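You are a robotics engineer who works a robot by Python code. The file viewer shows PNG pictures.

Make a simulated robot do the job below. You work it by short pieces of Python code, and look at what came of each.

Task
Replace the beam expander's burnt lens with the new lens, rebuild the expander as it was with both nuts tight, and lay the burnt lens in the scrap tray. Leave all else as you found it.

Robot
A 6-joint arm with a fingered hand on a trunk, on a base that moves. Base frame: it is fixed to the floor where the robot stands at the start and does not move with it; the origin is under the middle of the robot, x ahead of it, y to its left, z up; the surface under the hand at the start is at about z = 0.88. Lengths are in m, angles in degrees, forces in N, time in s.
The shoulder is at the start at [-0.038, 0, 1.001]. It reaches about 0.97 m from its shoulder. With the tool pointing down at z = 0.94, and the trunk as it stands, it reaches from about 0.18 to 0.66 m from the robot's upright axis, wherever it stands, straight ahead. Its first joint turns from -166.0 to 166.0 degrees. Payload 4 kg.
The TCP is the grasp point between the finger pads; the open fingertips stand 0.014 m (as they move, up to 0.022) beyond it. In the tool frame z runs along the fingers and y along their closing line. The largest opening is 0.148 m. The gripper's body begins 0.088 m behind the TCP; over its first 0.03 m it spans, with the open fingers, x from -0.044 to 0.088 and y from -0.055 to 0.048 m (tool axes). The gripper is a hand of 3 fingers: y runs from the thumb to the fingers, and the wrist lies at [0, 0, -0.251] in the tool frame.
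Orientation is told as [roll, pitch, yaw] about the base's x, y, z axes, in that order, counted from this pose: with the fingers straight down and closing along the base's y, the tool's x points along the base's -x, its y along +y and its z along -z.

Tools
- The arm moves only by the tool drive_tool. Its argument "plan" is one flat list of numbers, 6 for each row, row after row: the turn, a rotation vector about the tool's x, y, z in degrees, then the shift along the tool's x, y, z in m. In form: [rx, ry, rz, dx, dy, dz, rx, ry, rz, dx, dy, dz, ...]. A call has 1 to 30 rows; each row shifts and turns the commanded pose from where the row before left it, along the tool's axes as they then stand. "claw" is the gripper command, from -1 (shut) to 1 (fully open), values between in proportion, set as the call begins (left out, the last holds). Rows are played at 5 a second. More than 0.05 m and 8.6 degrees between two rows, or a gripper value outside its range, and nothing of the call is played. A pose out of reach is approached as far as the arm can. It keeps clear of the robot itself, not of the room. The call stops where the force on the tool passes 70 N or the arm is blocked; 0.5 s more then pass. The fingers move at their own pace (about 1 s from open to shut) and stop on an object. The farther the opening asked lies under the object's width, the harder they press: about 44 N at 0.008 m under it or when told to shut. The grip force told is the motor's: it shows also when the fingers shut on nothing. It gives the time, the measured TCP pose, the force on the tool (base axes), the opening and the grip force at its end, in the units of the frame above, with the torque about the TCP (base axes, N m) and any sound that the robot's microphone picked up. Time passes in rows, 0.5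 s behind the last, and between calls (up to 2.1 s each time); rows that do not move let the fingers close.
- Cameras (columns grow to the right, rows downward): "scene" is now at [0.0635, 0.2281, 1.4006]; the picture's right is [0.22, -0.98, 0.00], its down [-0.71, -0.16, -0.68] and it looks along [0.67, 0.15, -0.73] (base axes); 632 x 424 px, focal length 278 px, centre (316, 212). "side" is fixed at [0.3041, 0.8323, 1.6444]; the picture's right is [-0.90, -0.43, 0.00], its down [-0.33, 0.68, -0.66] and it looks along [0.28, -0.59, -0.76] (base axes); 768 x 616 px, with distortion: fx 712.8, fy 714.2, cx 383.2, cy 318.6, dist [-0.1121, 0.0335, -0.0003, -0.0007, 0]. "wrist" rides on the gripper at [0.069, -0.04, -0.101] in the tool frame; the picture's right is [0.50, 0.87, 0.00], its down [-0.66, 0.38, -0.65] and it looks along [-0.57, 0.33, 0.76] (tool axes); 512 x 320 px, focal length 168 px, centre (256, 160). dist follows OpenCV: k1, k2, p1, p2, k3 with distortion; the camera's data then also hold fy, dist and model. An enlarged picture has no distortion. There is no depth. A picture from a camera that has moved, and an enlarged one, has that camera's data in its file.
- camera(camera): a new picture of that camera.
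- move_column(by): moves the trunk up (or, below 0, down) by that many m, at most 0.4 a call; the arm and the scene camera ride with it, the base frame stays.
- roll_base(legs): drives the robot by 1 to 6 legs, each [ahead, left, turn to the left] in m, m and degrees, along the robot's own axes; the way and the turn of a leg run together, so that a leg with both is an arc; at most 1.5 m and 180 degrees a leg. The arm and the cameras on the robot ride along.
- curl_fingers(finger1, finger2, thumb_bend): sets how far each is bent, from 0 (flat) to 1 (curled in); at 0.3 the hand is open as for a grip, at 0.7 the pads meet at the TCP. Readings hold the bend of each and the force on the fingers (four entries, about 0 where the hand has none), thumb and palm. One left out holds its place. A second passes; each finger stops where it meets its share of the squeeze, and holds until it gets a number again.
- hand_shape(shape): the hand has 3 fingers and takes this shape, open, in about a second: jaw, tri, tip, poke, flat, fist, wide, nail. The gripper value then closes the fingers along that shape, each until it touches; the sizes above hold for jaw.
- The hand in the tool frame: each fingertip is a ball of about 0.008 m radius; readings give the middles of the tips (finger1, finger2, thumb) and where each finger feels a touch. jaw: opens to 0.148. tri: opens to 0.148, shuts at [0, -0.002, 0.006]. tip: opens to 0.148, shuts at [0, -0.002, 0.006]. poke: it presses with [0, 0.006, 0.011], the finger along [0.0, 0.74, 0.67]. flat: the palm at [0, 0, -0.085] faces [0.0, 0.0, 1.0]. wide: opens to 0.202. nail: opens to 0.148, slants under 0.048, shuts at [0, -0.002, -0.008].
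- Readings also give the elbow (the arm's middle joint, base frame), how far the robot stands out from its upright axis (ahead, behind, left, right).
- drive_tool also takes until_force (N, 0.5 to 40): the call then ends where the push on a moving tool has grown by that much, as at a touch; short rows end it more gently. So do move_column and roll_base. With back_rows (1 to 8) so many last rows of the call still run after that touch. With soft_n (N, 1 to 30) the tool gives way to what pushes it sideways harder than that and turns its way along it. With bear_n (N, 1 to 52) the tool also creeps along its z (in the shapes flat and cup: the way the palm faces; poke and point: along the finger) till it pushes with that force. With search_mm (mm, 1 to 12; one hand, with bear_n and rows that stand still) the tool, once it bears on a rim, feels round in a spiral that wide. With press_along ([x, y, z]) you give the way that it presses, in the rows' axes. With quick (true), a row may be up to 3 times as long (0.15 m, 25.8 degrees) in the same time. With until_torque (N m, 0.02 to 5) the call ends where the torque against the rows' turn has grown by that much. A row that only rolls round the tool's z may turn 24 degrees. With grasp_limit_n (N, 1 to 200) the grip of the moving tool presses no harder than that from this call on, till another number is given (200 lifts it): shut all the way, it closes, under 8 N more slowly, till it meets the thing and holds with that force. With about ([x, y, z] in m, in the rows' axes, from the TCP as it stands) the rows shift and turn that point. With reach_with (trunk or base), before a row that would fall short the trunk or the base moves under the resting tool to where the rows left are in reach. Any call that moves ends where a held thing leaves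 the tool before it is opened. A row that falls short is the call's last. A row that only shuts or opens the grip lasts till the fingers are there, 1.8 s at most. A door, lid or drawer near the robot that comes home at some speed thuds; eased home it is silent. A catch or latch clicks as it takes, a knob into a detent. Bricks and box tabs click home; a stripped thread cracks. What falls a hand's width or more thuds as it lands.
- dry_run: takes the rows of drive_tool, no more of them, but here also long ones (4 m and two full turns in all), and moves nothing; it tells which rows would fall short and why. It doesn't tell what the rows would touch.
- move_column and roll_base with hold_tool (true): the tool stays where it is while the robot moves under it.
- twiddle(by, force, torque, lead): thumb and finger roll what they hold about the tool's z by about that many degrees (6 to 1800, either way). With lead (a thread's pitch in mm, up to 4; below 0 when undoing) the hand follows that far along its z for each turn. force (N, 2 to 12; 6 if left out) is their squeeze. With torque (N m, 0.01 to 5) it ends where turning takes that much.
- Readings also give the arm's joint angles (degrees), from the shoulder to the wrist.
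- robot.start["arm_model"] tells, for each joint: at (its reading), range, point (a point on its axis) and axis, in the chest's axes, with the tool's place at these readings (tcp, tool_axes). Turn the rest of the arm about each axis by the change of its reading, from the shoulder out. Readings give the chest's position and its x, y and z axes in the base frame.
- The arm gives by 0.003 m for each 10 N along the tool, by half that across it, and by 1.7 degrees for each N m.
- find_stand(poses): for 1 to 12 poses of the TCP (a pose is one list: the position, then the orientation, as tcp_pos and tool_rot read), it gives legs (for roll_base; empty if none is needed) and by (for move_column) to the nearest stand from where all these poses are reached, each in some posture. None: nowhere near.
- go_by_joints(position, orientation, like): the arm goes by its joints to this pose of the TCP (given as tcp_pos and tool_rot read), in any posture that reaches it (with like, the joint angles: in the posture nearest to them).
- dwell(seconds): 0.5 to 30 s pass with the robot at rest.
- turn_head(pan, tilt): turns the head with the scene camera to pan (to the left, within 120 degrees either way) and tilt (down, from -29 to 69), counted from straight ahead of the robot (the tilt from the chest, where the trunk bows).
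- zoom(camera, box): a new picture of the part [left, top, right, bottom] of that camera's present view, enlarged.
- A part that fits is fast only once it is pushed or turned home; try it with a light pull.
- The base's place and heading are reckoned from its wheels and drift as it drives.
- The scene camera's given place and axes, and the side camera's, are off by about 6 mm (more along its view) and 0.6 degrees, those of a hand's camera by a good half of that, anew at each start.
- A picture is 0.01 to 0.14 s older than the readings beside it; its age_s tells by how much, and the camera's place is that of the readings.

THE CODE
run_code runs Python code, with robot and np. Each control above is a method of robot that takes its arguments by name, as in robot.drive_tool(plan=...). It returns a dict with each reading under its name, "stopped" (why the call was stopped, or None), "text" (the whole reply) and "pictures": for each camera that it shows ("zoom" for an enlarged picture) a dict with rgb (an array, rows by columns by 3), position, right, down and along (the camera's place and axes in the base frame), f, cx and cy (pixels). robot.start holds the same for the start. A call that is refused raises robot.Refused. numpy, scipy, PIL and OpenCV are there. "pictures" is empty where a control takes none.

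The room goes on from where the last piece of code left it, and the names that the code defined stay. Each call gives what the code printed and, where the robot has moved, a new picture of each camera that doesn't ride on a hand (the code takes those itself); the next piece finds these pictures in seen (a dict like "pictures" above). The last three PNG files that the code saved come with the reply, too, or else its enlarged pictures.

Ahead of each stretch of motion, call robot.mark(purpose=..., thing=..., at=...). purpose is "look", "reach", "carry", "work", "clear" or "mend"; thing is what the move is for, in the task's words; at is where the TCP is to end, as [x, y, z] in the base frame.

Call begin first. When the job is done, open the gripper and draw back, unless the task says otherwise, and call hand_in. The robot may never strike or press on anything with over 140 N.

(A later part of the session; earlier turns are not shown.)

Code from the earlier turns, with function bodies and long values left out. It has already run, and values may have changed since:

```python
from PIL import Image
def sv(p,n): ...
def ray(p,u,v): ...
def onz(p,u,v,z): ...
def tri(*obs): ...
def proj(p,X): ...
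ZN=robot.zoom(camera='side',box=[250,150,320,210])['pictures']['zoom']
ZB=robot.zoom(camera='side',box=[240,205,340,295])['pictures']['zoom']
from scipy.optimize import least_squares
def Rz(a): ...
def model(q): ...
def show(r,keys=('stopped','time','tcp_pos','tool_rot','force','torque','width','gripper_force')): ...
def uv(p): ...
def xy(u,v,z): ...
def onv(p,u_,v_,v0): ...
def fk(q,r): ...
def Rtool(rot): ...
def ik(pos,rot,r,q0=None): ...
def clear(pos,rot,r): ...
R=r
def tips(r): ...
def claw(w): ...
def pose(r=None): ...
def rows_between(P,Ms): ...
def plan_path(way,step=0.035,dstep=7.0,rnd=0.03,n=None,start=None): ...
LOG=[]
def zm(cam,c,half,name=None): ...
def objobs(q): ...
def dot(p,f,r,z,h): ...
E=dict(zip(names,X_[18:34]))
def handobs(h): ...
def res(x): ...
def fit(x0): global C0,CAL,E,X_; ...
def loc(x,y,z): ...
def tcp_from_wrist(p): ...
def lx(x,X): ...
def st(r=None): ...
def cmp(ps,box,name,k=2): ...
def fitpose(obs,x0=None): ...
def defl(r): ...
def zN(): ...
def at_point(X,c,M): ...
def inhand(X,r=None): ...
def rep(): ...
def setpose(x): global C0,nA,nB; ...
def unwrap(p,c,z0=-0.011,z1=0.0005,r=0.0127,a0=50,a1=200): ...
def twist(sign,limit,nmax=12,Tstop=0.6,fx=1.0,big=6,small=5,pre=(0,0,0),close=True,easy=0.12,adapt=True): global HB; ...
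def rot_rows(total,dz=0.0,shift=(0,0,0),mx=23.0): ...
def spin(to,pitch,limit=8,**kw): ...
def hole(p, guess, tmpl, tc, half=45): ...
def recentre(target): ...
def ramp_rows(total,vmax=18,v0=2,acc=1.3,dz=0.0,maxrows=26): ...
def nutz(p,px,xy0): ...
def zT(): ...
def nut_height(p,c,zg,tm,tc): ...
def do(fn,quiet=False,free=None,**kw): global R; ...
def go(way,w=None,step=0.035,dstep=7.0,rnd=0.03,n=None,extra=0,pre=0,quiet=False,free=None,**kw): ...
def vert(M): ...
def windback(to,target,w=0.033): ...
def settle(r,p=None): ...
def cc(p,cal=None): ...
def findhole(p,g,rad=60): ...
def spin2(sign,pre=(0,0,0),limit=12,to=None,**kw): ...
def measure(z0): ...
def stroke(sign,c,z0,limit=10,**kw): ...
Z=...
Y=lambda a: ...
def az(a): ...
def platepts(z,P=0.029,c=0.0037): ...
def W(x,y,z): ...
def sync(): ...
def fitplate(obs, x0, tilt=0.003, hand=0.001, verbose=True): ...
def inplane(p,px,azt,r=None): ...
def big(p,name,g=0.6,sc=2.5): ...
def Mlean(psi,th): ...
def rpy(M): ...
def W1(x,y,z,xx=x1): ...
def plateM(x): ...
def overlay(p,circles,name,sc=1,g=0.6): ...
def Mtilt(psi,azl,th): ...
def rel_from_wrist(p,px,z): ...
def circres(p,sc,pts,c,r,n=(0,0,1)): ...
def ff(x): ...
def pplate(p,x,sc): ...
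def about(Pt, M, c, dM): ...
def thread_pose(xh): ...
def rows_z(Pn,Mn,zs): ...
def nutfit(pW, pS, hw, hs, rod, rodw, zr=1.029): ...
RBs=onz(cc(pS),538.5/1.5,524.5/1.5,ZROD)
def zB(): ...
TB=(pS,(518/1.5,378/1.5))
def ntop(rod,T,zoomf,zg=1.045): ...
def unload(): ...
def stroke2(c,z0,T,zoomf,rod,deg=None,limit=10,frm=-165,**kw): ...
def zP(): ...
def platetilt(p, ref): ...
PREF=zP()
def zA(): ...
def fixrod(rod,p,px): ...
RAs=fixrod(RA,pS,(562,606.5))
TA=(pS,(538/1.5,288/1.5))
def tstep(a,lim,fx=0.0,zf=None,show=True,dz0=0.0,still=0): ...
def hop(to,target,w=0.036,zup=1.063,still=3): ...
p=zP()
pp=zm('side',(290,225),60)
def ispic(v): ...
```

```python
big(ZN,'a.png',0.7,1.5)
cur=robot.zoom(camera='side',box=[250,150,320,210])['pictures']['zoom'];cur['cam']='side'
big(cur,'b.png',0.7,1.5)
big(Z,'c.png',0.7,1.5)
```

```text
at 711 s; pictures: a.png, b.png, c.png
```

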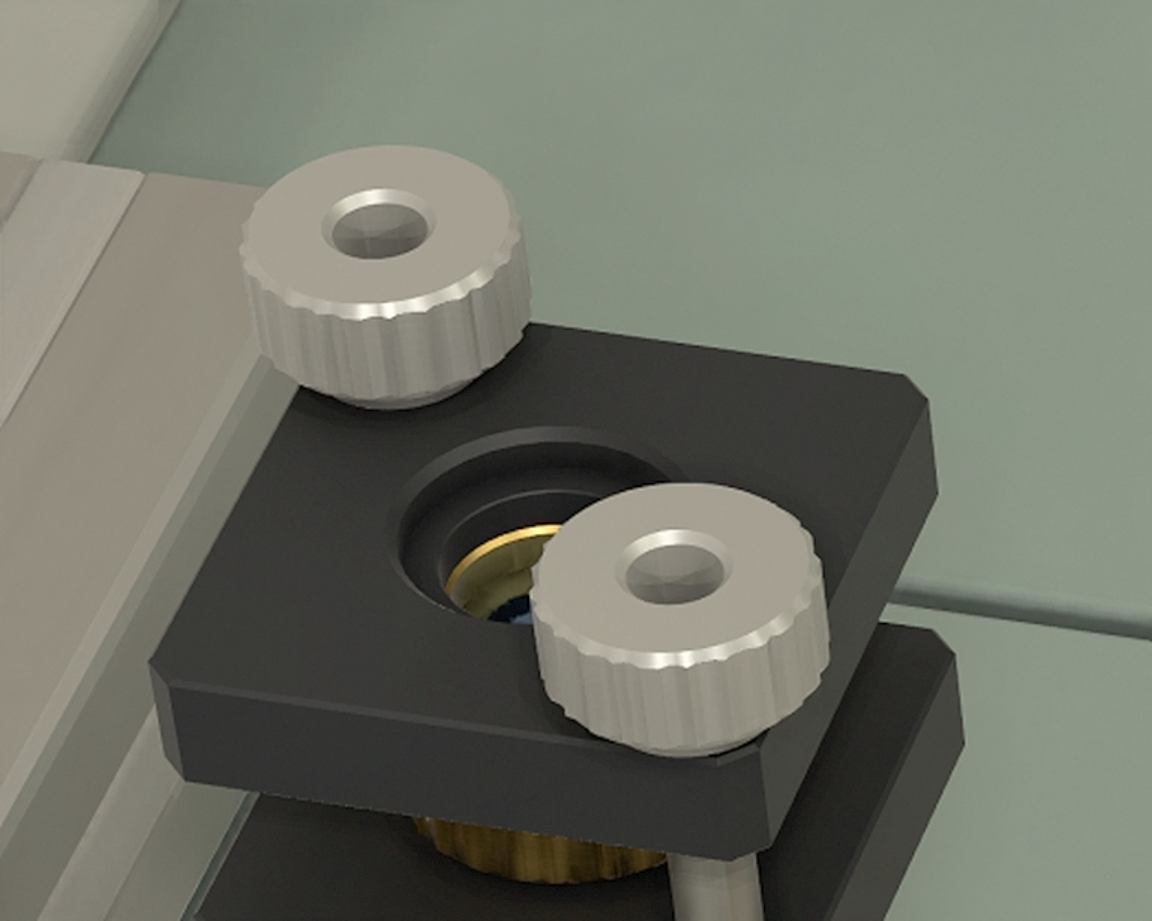

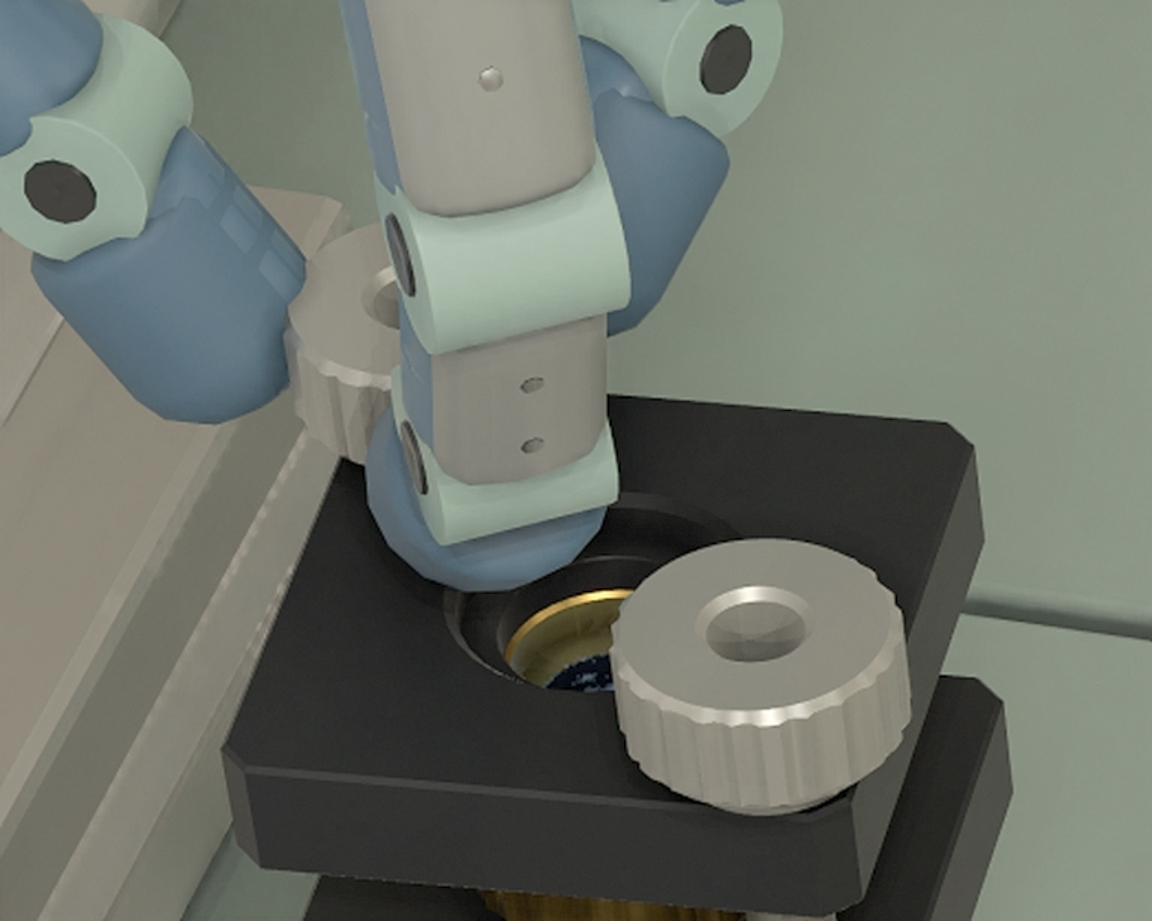

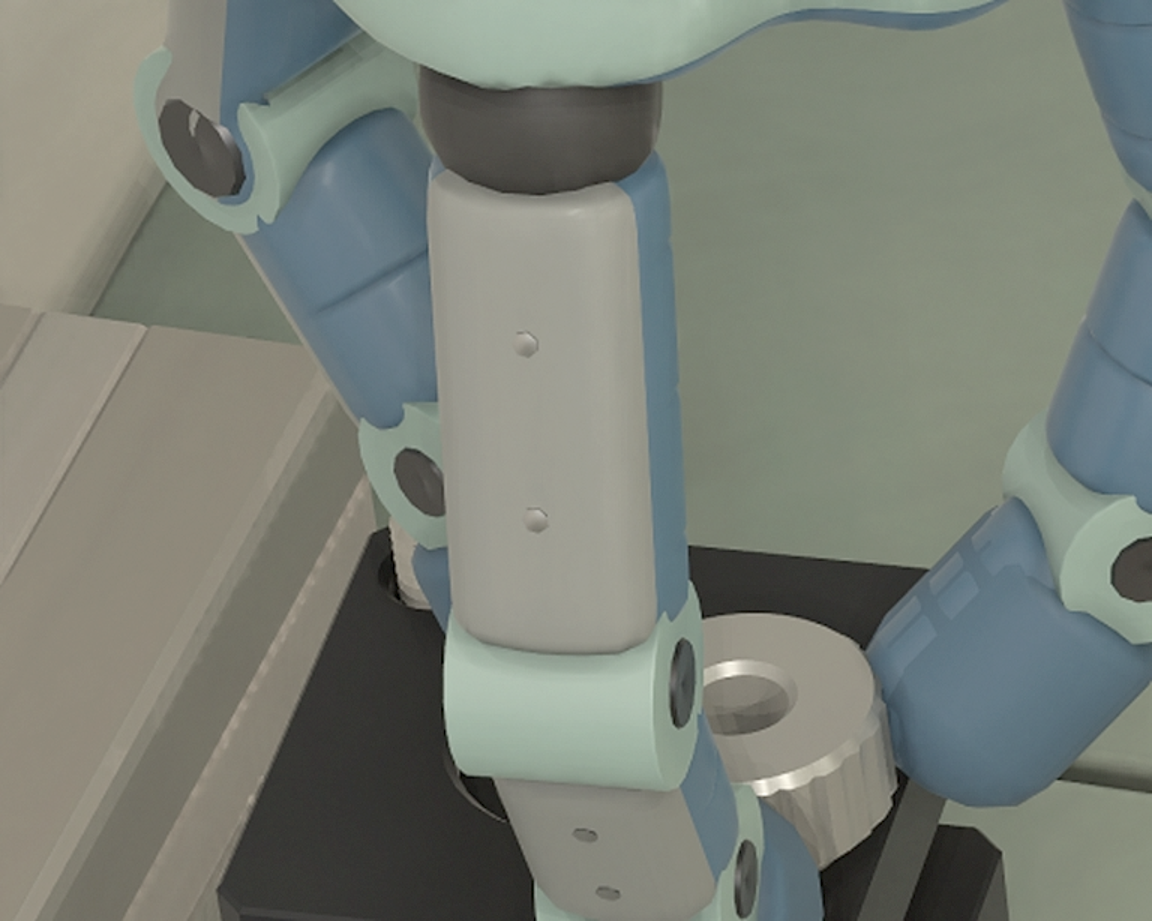

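```python
def crop(p,X,half,name,sc=5,g=0.7):
    c=proj(cc(p),X)[0];x0,y0=int(c[0]-half),int(c[1]-half)
    im=Image.fromarray(p['rgb']).crop((x0,y0,x0+2*half,y0+2*half)).resize((2*half*sc,2*half*sc),Image.BICUBIC).point(lambda x:int(255*(x/255)**g))
    if name: im.save(name)
    return im,(x0,y0)
big(ZB,'a.png',0.7,1.5)
print(ZB['cx'],ZB['cy'],ZB['f'],E)
cur2=zm('side',(292,232),56);big(cur2,'b.png',0.7,1.5)
```

```text
1019.1 774.1 4833.0 {'cx': np.float64(0.7698065818757021), 'cy': np.float64(0.1974412038707297), 'yaw': np.float64(17.066697073080853), 'B': np.float64(0.05920889989826471), 'cb': np.float64(0.013830733561985298), 'hb': np.float64(0.02017376464757735), 'P': np.float64(0.02856404308999591), 'cp': np.float64(0.0026326831906794243), 't': np.float64(0.010775095627537841), 'z1': np.float64(0.04189104593810537), 'z2': np.float64(0.0652875380125111), 'z3': np.float64(0.11287792408829006), 'z4': np.float64(0.14259589299805395), 'a': np.float64(0.020807017333166394), 'zn': np.float64(0.15813019009092685), 'z0': np.float64(0.8848327302954009)}
at 711 s; pictures: a.png, b.png
```

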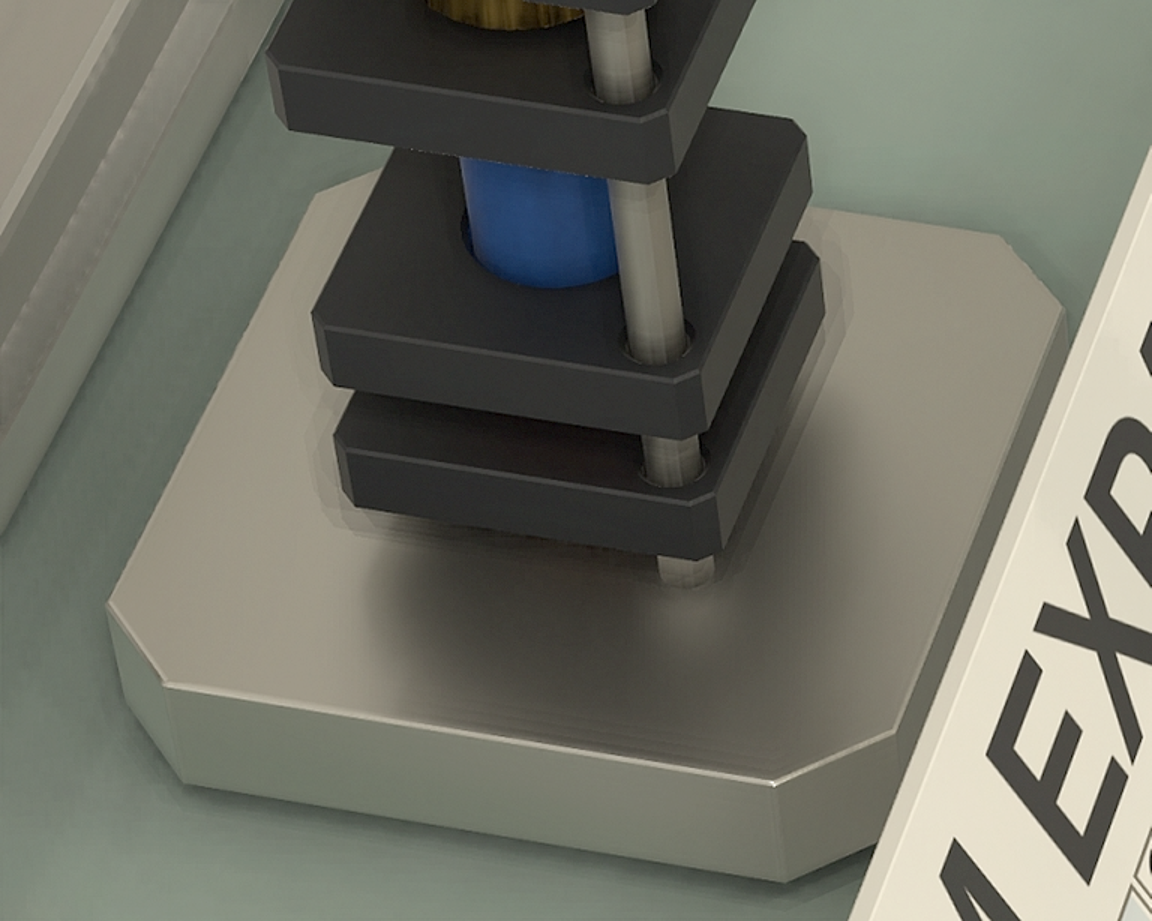

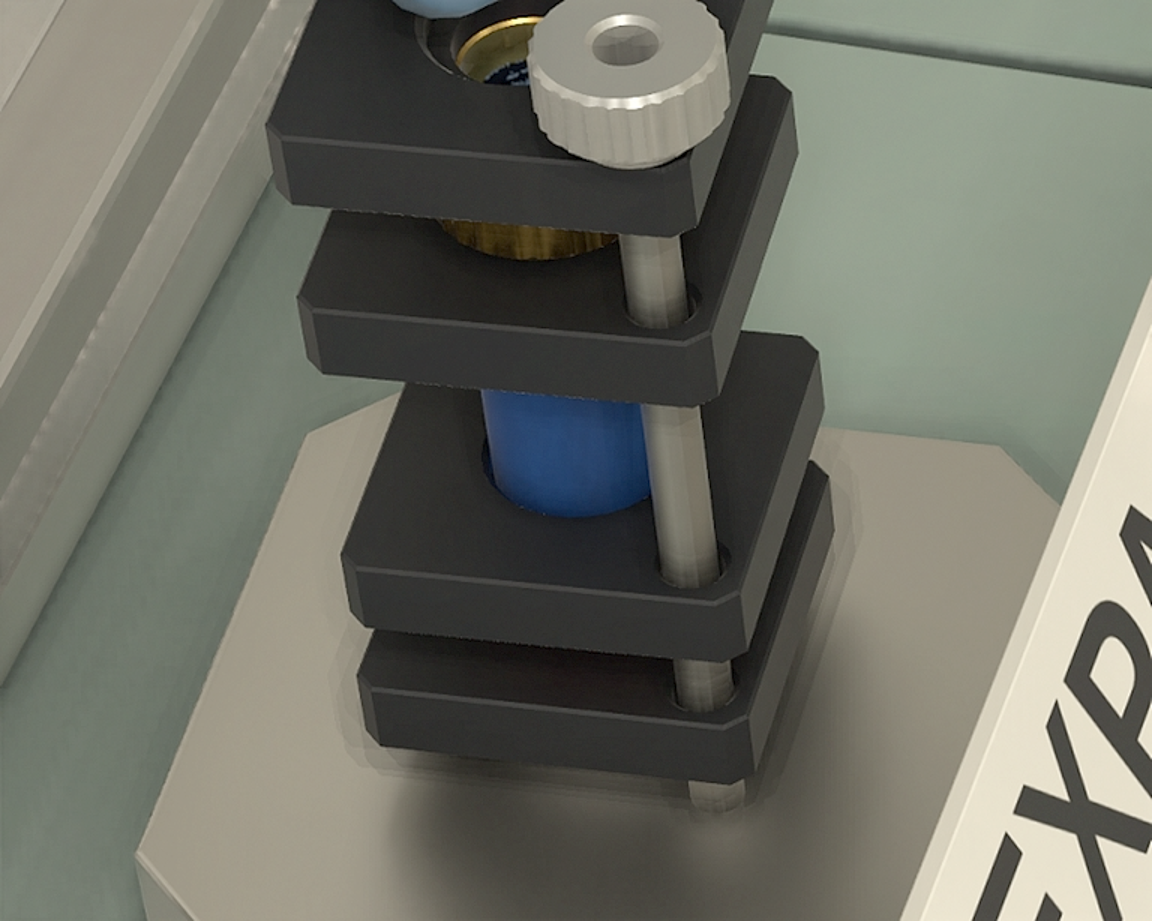

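```python
Bq,cb=E['B'],E['cb'];zt=E['z0']+E['hb']
corn=dict(a=(Bq,Bq-cb),b=(Bq-cb,Bq),c=(-Bq+cb,Bq),d=(-Bq,Bq-cb),e=(-Bq,-Bq+cb),f=(-Bq+cb,-Bq),g=(Bq,-Bq+cb))
def fitb(p,sc,obs):
    def f(x): return np.concatenate([proj(cc(p),np.r_[x[:2],zt]+Rz(x[2])@np.r_[corn[k],0])[0]-(np.array(v)+0.5)/sc for k,v in obs.items()])
    s=least_squares(f,[E['cx'],E['cy'],15],x_scale=[1,1,1000]);print(uv(np.r_[s.x[:2],zt]),s.x[2],s.fun.round(1));return s.x
x0=fitb(ZB,1.5,dict(a=(108,604),b=(165,683),c=(775,783),f=(1001,236),g=(316,195)))
cur3=zm('side',(290,245),60)
x1=fitb(cur3,1.0,dict(b=(163,518),c=(555,563),a=(123,469),f=(661,215),g=(230,207)))
for nm,rod,px,pxc in (('A',RAs,(674,567),(753,624)),('B',RBs,(379,223),None)):
    loc=Rz(-x1[2])@np.r_[rod[:2]-x1[:2],0];r0=np.r_[x0[:2],0]+Rz(x0[2])@loc
    zs=np.linspace(1.038,1.048,201)
    for p,r,u in ((ZN,r0,px),(cur,rod,pxc)):
        if u is None: continue
        pr=proj(cc(p),np.c_[np.tile(r[:2],(201,1)),zs])*1.5-0.5;k=np.abs(pr[:,1]-u[1]).argmin();print(nm,zs[k].round(5),'miss',(u[0]-pr[k,0]).round(1))
big(cur3,'a.png',0.7,1.5)
```

```text
[0.8029 0.0115 0.905 ] 13.424669488633636 [ 0.3 -0.7  0.7  0.8 -0.6  0.6 -0.2 -0.5 -0.1 -0.2]
[0.7945 0.019  0.905 ] 17.062282442483323 [ 1.5  0.2 -1.5  0.2  0.1 -0.1  1.  -0.6 -1.   0.3]
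A 1.0423 miss -0.5
A 1.0425 miss -4.5
B 1.04235 miss 1.9
at 711 s; pictures: a.png
```

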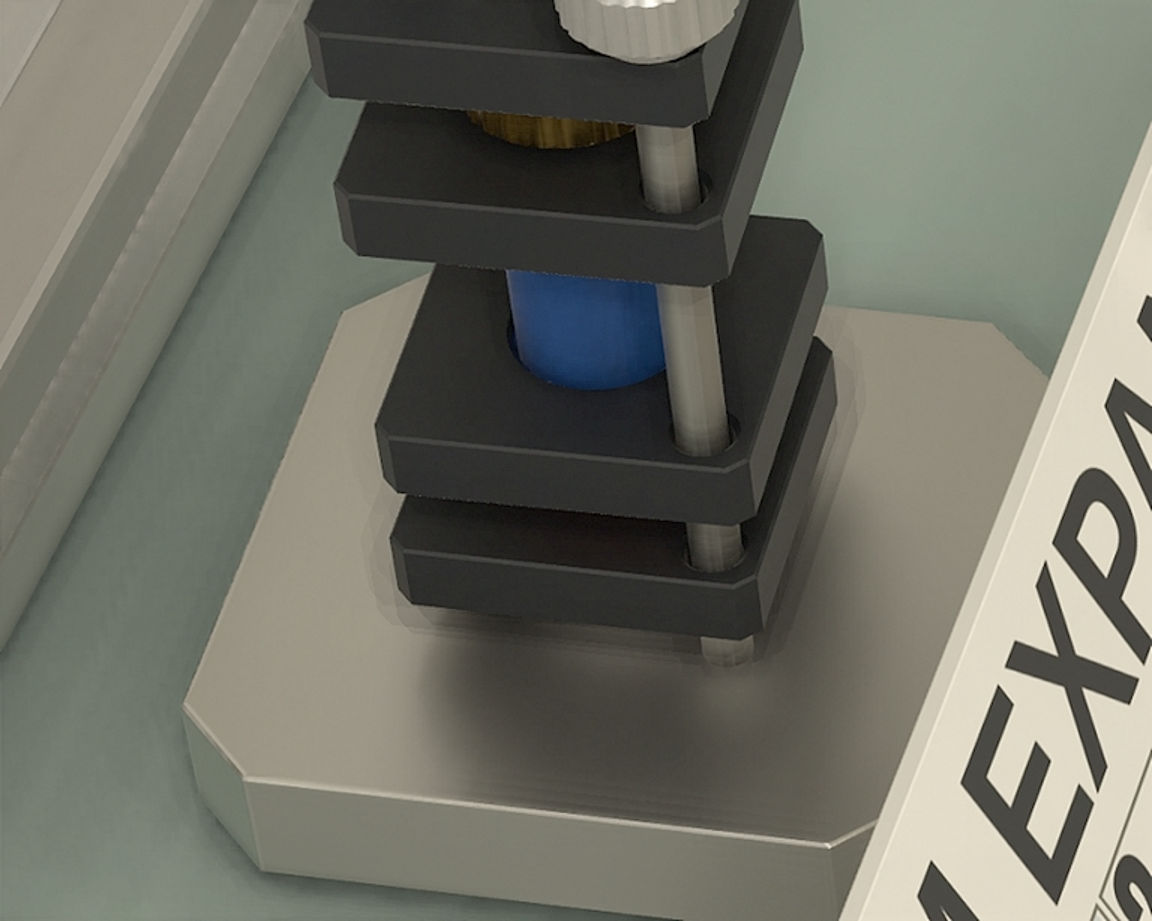

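```python
unload()
NUT=RAs.copy()
CA=xy(0.7729,0.0381,0)
robot.mark(purpose='reach',thing='second nut',at=[float(x) for x in np.r_[CA[:2],1.043]])
PP,MM,plan=hop(-128,np.r_[CA[:2],1.0431],still=4)
do('drive_tool',plan=plan,claw=claw(0.036),quick=True)
za,p=ntop(RAs,TA,zA,1.043);big(p,'a.png',0.8,1.2)
zb,p=ntop(RBs,TB,zB,1.043)
p=zP(); platetilt(p,PREF);big(p,'b.png',0.8,1.2)
Wm=zm('wrist',(252,150),64);h,sc=findhole(Wm,(256,166),35);q=inhand(onz(cc(Wm),*h,1.043));print(h,sc,q*1000);big(Wm,'c.png',0.8,1.6)
```

```text
stop None | t 716.1 | uvz [0.774  0.038  1.0438] rot [ 0.1  0.3 38.9] F [-0.2, -0.2, -0.5] T [-0.02, 0.0, 0.01] w 0.0357 g 0.0 ff [0.1, 0.0, 0.0, 0.1, 0.1, 0.1] bend [0.61, 0.6, 0.6] tips [[0.0217, 0.013, 0.006], [-0.0233, 0.0132, 0.0065], [-0.0009, -0.0259, 0.0061]] J [9.1, 38.7, 0.0, 73.7, 0.7, 63.6, -125.2] chest [0.1428 0.1322 1.1689]
   nut top 1.0424 match 0.99 px [365.7 345.5] side miss -1.8
   nut top 1.04215 match 0.77 px [352.3 292.8] side miss 2.1
   plate (right mm, up mm, match) {'farleft': (-0.69, -1.61, 0.71), 'nearleft': (0.72, 0.0, 0.85), 'nearright': (-0.24, -0.06, 0.99), 'recess': (-0.18, -0.74, 0.13), 'p3': (0.1, -1.27, 1.0)}
(np.int64(263), np.int64(166)) 0.93 [1.5303 1.4925 0.8396]
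at 716 s; pictures: scene, side, a.png, b.png, c.png
```

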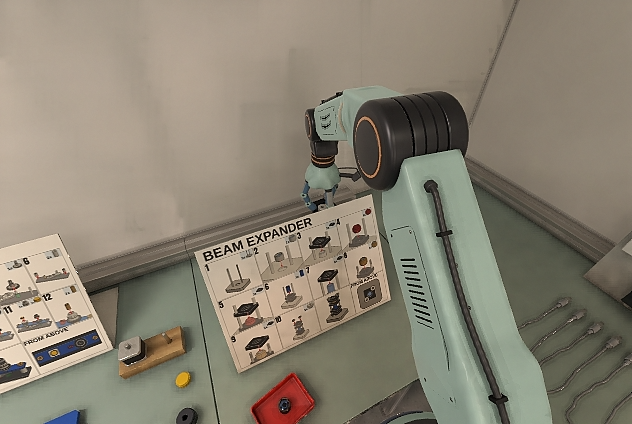

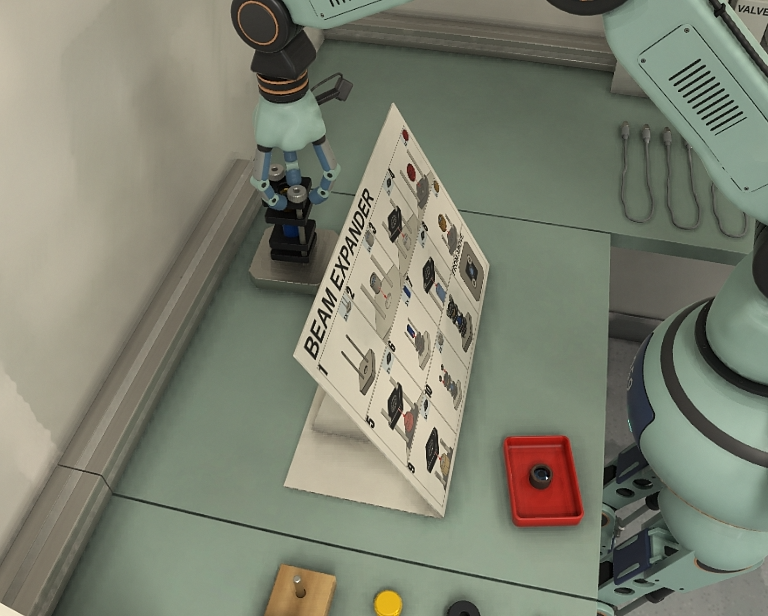

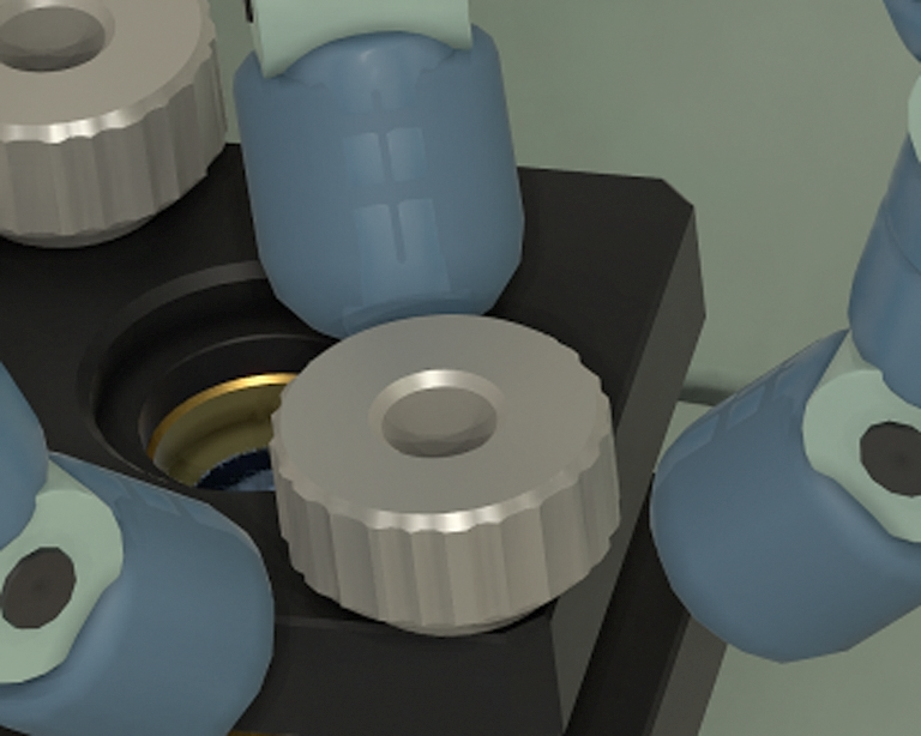

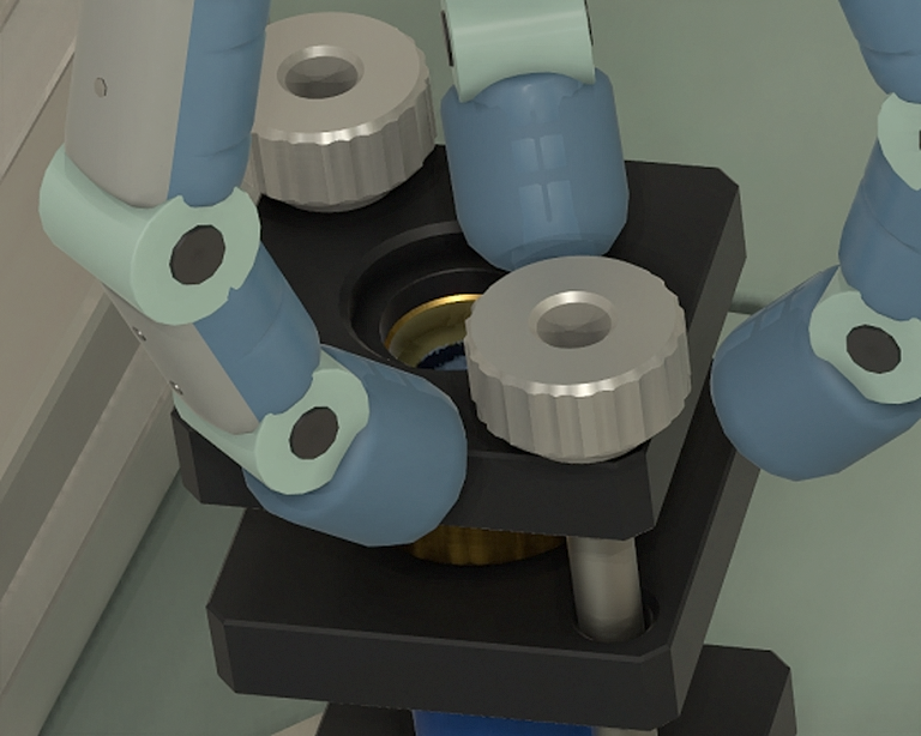

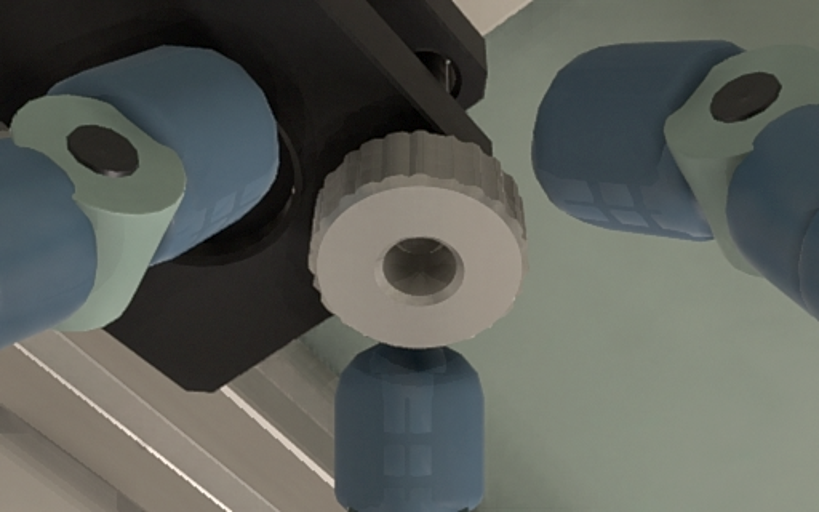

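```python
robot.mark(purpose='work',thing='second nut',at=[float(x) for x in np.r_[CA[:2],1.0428]])
do('drive_tool',quiet=True,plan=[0,0,0,0.0007,0.0009,0.0003]+[0.0]*24,claw=claw(0.012),grasp_limit_n=22);rep()
HB=[(R,zA())]
for i in range(15):
    T=tstep(8,22,zf=zA)
    if T>0.2: break
za,p=ntop(RAs,TA,zA,1.043);big(p,'a.png',0.8,1.2)
p=zP(); platetilt(p,PREF);big(p,'b.png',0.8,1.2)
```

```text
yaw 38.9 nut [ 0.2 -0.9  6.7] Ftool [-0.8 -0.8 -0.2] Tz -0.02 Tnut -0.02 ff [16.2, 17.3, 0.1, 0.0, 17.9, 0.0] g 22.1 d [-0.2, 0.4, -0.2] r [17.1, 18.3, 16.1] z [0.0046, 0.0048, 0.0061] b [0.65, 0.65, 0.64] None
J7 -117.3 T 0.07 Ft [-1.9 -1.3  0.3] ff [17.7, 17.7] 18.7 g 21.9 d [-1.2, 0.4, -0.2] r [18.4, 18.3, 16.1] tz [4.8, 4.8, 6.1] z 1.0422  []
J7 -109.3 T 0.07 Ft [1.6 0.6 0.1] ff [19.5, 17.9] 17.8 g 22.4 d [-1.2, 0.4, -0.2] r [18.4, 18.3, 16.1] tz [4.8, 4.8, 6.1] z 1.0428  []
J7 -101.2 T 0.08 Ft [2.3 0.1 1.3] ff [19.8, 18.1] 17.5 g 22.0 d [-1.2, 0.4, -0.2] r [18.4, 18.3, 16.1] tz [4.8, 4.8, 6.1] z 1.0423  []
J7 -93.4 T 0.07 Ft [2.1 0.8 1.1] ff [19.8, 18.4] 17.1 g 22.7 d [-1.2, 0.4, -0.2] r [18.4, 18.3, 16.1] tz [4.8, 4.8, 6.1] z 1.0431  []
J7 -85.3 T 0.05 Ft [0.5 1.5 0.9] ff [19.3, 19.6] 16.6 g 22.2 d [0.1, 0.4, -0.2] r [17.7, 18.3, 16.1] tz [5.1, 4.8, 6.1] z 1.0429  []
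J7 -77.2 T 0.06 Ft [1.6 2.2 3. ] ff [19.7, 19.3] 16.3 g 22.1 d [-0.8, 0.4, -0.2] r [18.5, 18.3, 16.1] tz [4.6, 4.8, 6.1] z 1.043  []
J7 -69.4 T 0.08 Ft [ 2.5  0.1 -0.4] ff [19.7, 18.6] 17.4 g 22.1 d [-0.8, 0.4, -0.2] r [18.5, 18.3, 16.1] tz [4.6, 4.8, 6.1] z 1.0425  []
J7 -61.3 T 0.11 Ft [ 1.1 -0.2 -0.3] ff [19.0, 19.1] 17.8 g 22.0 d [1.5, 0.4, -0.2] r [17.7, 18.3, 16.1] tz [4.1, 4.8, 6.1] z 1.0424  []
J7 -53.2 T 0.04 Ft [ 1.1  0.1 -1.2] ff [19.1, 19.3] 17.8 g 21.9 d [1.5, 0.4, -0.2] r [17.7, 18.3, 16.1] tz [4.1, 4.8, 6.1] z 1.0429  []
J7 -45.1 T 0.07 Ft [-0.5 -1.  -0. ] ff [18.7, 19.9] 17.6 g 21.9 d [1.5, 0.4, -0.2] r [17.7, 18.3, 16.1] tz [4.1, 4.8, 6.1] z 1.0424  []
J7 -37.1 T 0.15 Ft [2.3 0.1 0.6] ff [19.7, 19.2] 17.5 g 22.0 d [1.5, 0.4, -0.2] r [17.7, 18.3, 16.1] tz [4.1, 4.8, 6.1] z 1.0423  []
J7 -29.3 T 0.13 Ft [ 1.1 -1.   1.1] ff [20.8, 18.9] 17.4 g 22.5 d [-1.1, 0.4, -0.2] r [18.3, 18.3, 16.1] tz [4.4, 4.8, 6.1] z 1.0423  []
J7 -21.2 T 0.12 Ft [-0.1  1.4  0.2] ff [20.8, 20.1] 16.4 g 21.7 d [-0.3, -0.8, -0.2] r [18.1, 19.2, 15.4] tz [5.8, 5.1, 5.4] z 1.0423  []
J7 -13.2 T 0.07 Ft [ 1.  -0.1  1.3] ff [20.2, 18.7] 17.6 g 21.8 d [-1.7, 0.4, -0.2] r [17.8, 18.5, 15.4] tz [4.9, 4.6, 5.4] z 1.0428  []
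J7 -5.1 T 0.08 Ft [2.3 2.  0.4] ff [21.1, 19.0] 16.5 g 22.1 d [0.1, 0.4, -0.2] r [18.0, 18.5, 15.4] tz [5.2, 4.6, 5.4] z 1.0426  []
   nut top 1.04205 match 0.99 px [366.7 348.7] side miss -1.1
   plate (right mm, up mm, match) {'farleft': (-0.18, -0.95, 0.99), 'nearleft': (-0.02, -0.84, 0.96), 'nearright': (-0.2, -0.93, 0.99), 'recess': (-0.28, -0.98, 0.03), 'p3': (-0.66, -0.94, 1.0)}
at 727 s; pictures: scene, side, a.png, b.png
```

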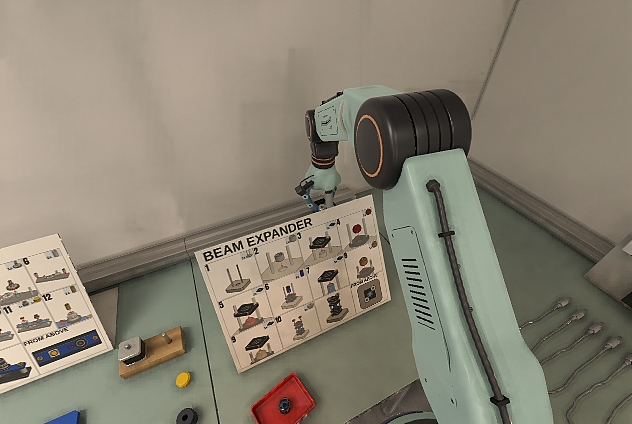

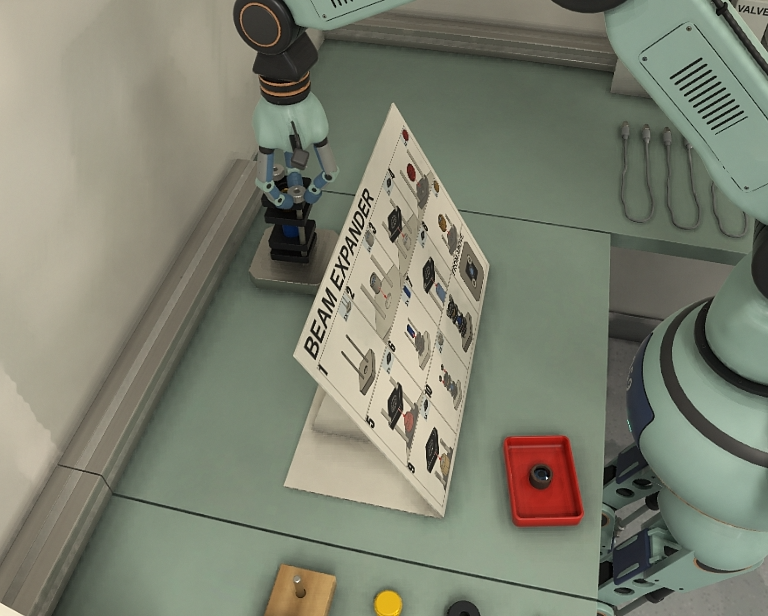

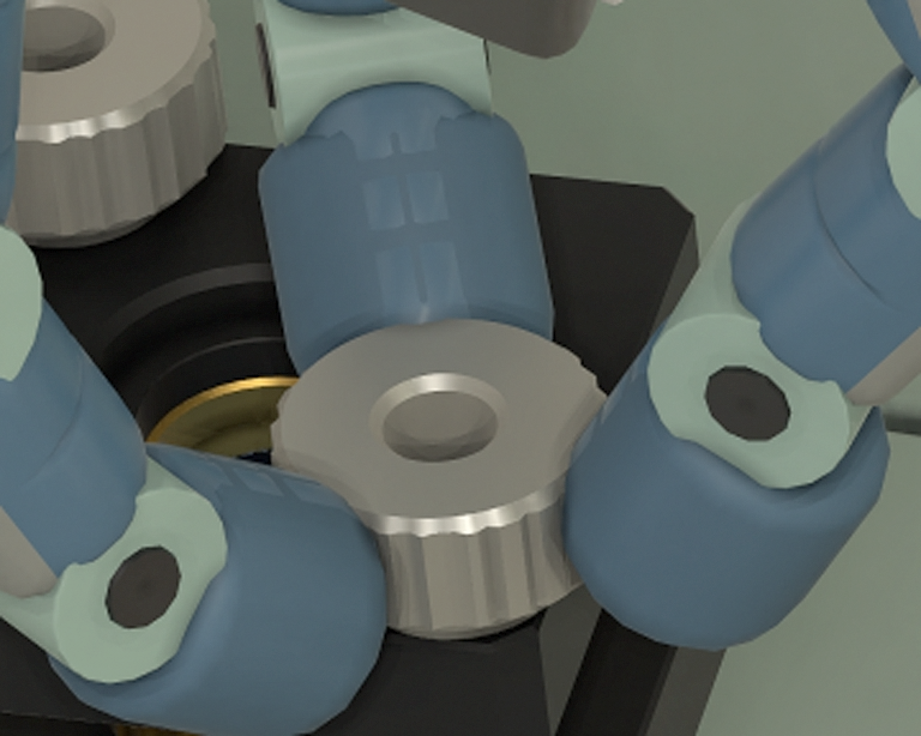

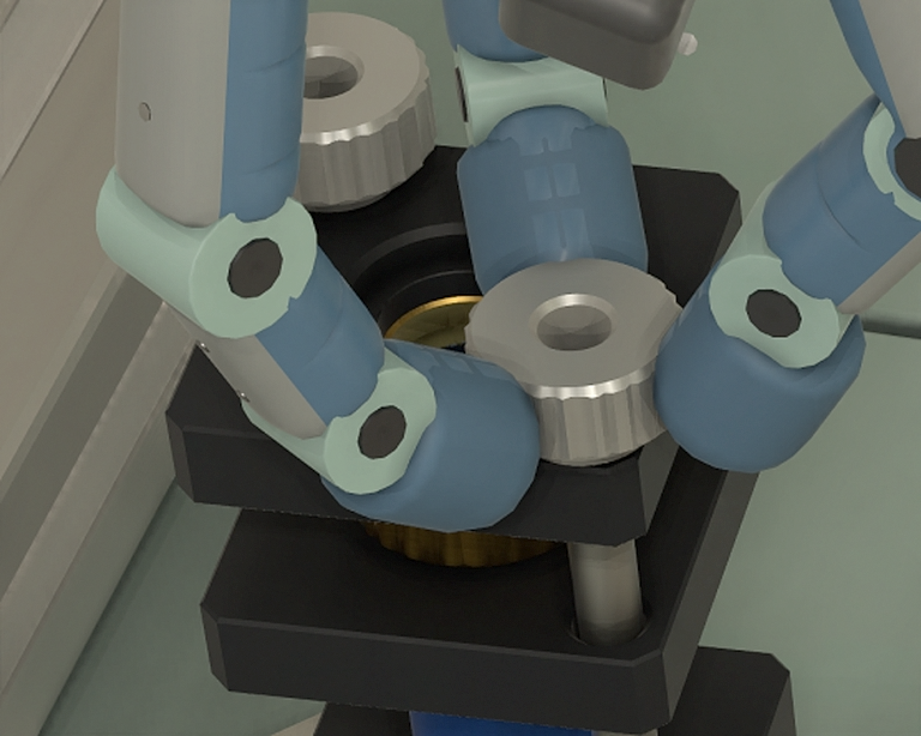

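```python
for i in range(15):
    T=tstep(8,23,zf=zA)
    if T>0.2: break
za,p=ntop(RAs,TA,zA,1.042);big(p,'a.png',0.8,1.2)
p=zP(); platetilt(p,PREF);big(p,'b.png',0.8,1.2)
```

```text
J7 2.6 T 0.09 Ft [3.1 1.5 0.3] ff [21.6, 19.6] 16.8 g 22.9 d [0.1, 0.4, -0.2] r [18.0, 18.5, 15.4] tz [5.2, 4.6, 5.4] z 1.0425  []
J7 10.8 T 0.1 Ft [ 0.1 -0.5  0.9] ff [20.1, 19.8] 18.7 g 23.2 d [0.1, 0.4, 0.1] r [18.0, 18.5, 16.8] tz [5.2, 4.6, 5.0] z 1.0429  []
J7 18.9 T 0.09 Ft [ 3.  -0.9  0.9] ff [21.0, 19.3] 18.4 g 22.4 d [0.1, 0.4, 0.1] r [18.0, 18.5, 16.8] tz [5.2, 4.6, 5.0] z 1.0429  []
J7 26.7 T 0.12 Ft [ 0.8  0.1 -0.4] ff [20.1, 20.2] 18.1 g 23.7 d [0.1, 0.4, 0.1] r [18.0, 18.5, 16.8] tz [5.2, 4.6, 5.0] z 1.0428  []
J7 34.8 T 0.15 Ft [ 0.6  1.6 -0.7] ff [20.9, 20.2] 17.2 g 23.3 d [0.1, 0.4, 0.2] r [18.0, 18.5, 15.8] tz [5.2, 4.6, 4.6] z 1.0423  []
J7 42.8 T 0.11 Ft [ 1.6 -0.7 -0.7] ff [21.0, 19.8] 17.9 g 23.0 d [0.1, 0.4, 0.2] r [18.0, 18.5, 15.8] tz [5.2, 4.6, 4.6] z 1.0428  []
J7 50.8 T 0.1 Ft [3.3 0.4 0. ] ff [21.3, 19.5] 17.8 g 22.7 d [0.1, 0.4, 0.2] r [18.0, 18.5, 15.8] tz [5.2, 4.6, 4.6] z 1.0428  []
J7 59.0 T 0.16 Ft [1.8 0.4 0.6] ff [21.1, 20.1] 17.6 g 22.8 d [0.1, 0.4, 0.2] r [18.0, 18.5, 15.8] tz [5.2, 4.6, 4.6] z 1.0423  []
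J7 67.0 T 0.14 Ft [0.6 0.9 0.4] ff [20.6, 20.3] 17.4 g 23.1 d [0.1, 0.4, 0.2] r [18.0, 18.5, 15.8] tz [5.2, 4.6, 4.6] z 1.0427  []
J7 74.8 T 0.18 Ft [-2.  -0.4  2.6] ff [20.5, 20.4] 18.3 g 23.3 d [-0.9, 0.4, -0.2] r [18.4, 18.5, 17.3] tz [5.4, 4.6, 5.6] z 1.0428  []
J7 83.0 T 0.19 Ft [ 1.2 -0.3  0.2] ff [21.1, 21.5] 16.7 g 23.0 d [-2.5, -2.9, 0.5] r [18.3, 18.4, 15.9] tz [4.4, 5.3, 4.9] z 1.0424  []
J7 90.6 T 0.23 Ft [ 2.6  1.4 -0.4] ff [20.1, 21.1] 17.5 g 23.4 d [-2.1, -2.8, 0.8] r [17.5, 18.4, 17.1] tz [5.2, 4.8, 5.4] z 1.0428  []
   nut top 1.0418 match 0.94 px [366.7 350.8] side miss -1.4
   plate (right mm, up mm, match) {'farleft': (0.71, -1.11, 0.94), 'nearleft': (0.9, -0.47, 0.83), 'nearright': (0.0, -0.32, 1.0), 'recess': (0.82, 1.59, 0.2), 'p3': (0.02, -0.99, 1.0)}
at 734 s; pictures: scene, side, a.png, b.png
```

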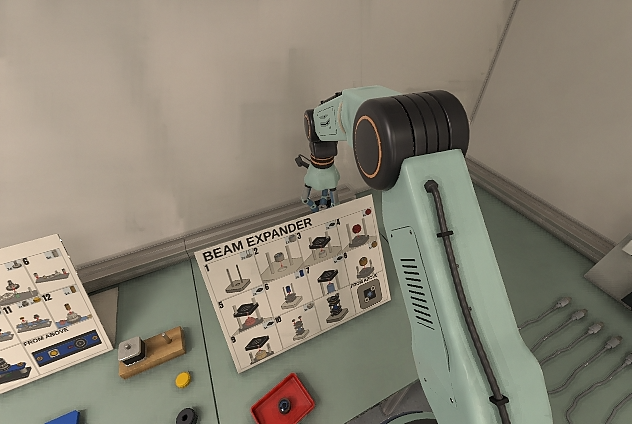

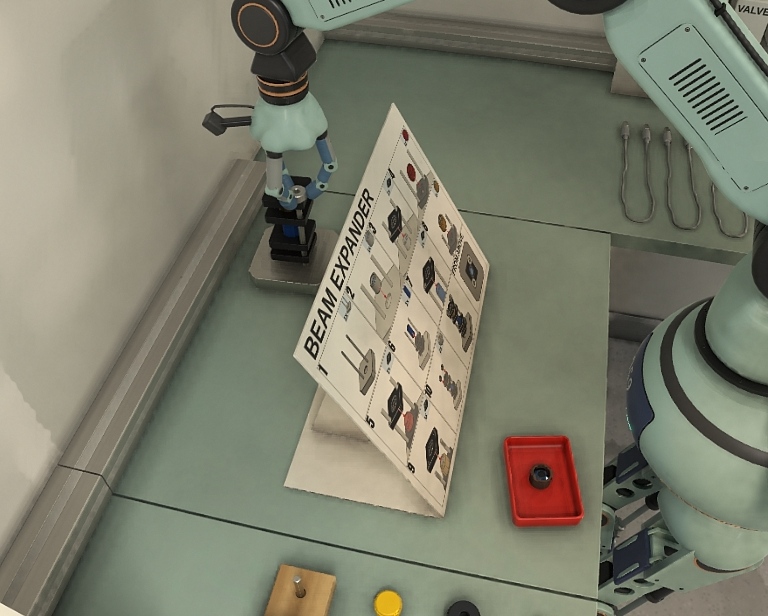

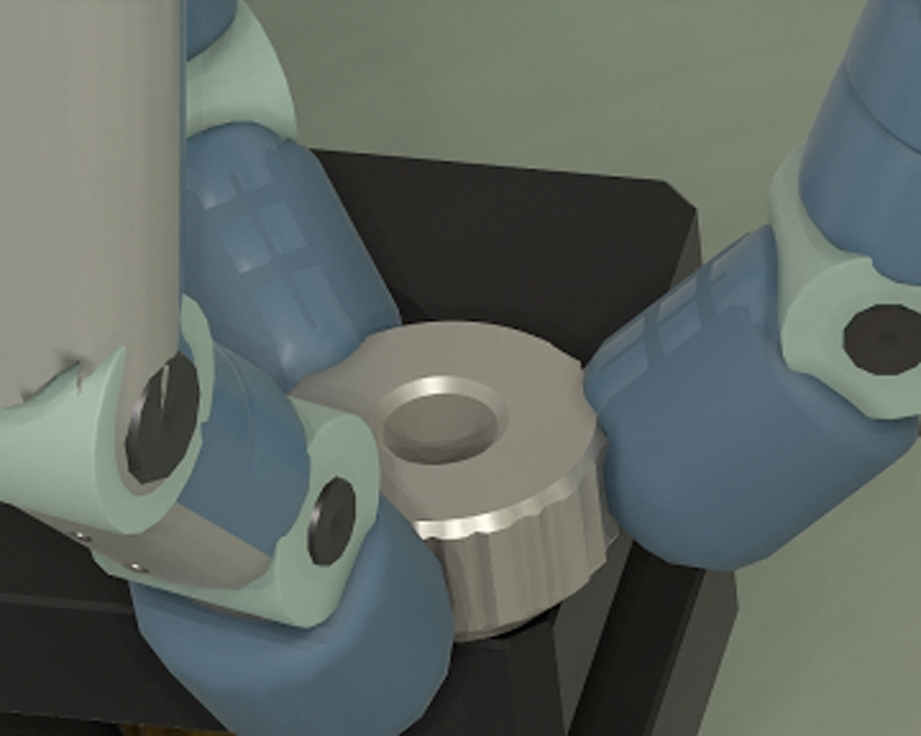

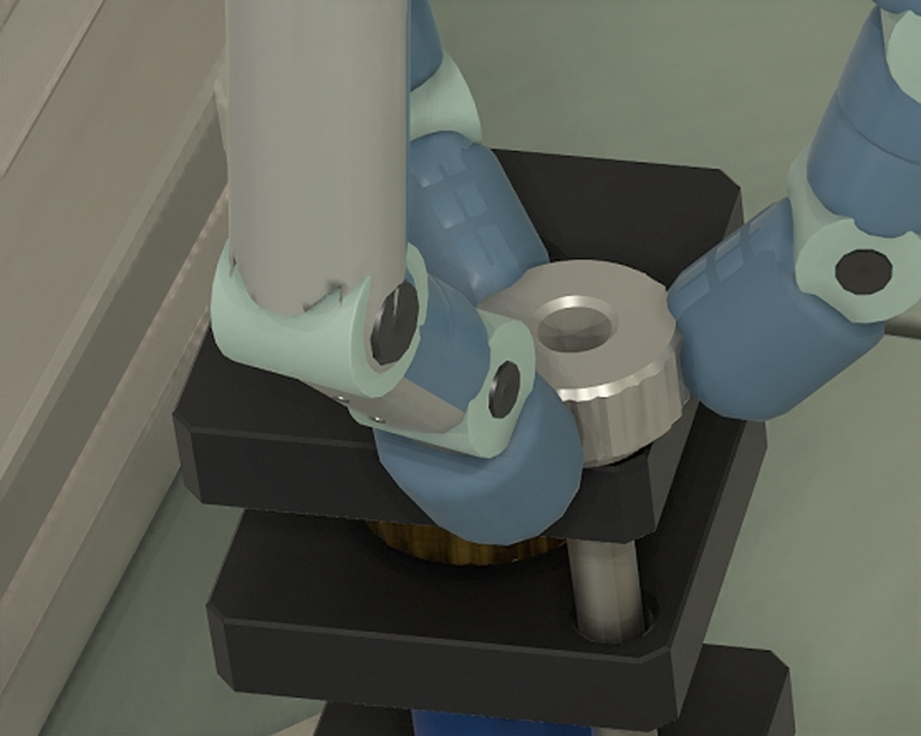

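```python
n0=len(HB)
for i in range(6):
    T=tstep(5,24,fx=1.0,zf=zA)
    d=np.array(defl(R)[0][:2])
    if T>0.36 or d.max()>1.5 or d.min()<-6 or np.hypot(*R['force'][:2])>6: break
za,p=ntop(RAs,TA,zA,1.042);big(p,'a.png',0.8,1.2)
ims=[unwrap(p_,np.r_[RAs[:2],1.0418]) for r_,p_ in HB[n0-3:]]
Image.fromarray(np.vstack([im[40:170] for im in ims])).save('b.png')
```

```text
J7 95.5 T 0.38 Ft [ 3.2  2.5 -0.2] ff [21.3, 23.4] 20.5 g 24.0 d [-1.0, -2.8, 0.8] r [17.4, 18.4, 17.1] tz [4.4, 4.8, 5.4] z 1.0431  []
   nut top 1.0418 match 0.95 px [366.7 350.8] side miss -1.4
at 735 s; pictures: scene, side, a.png, b.png
```

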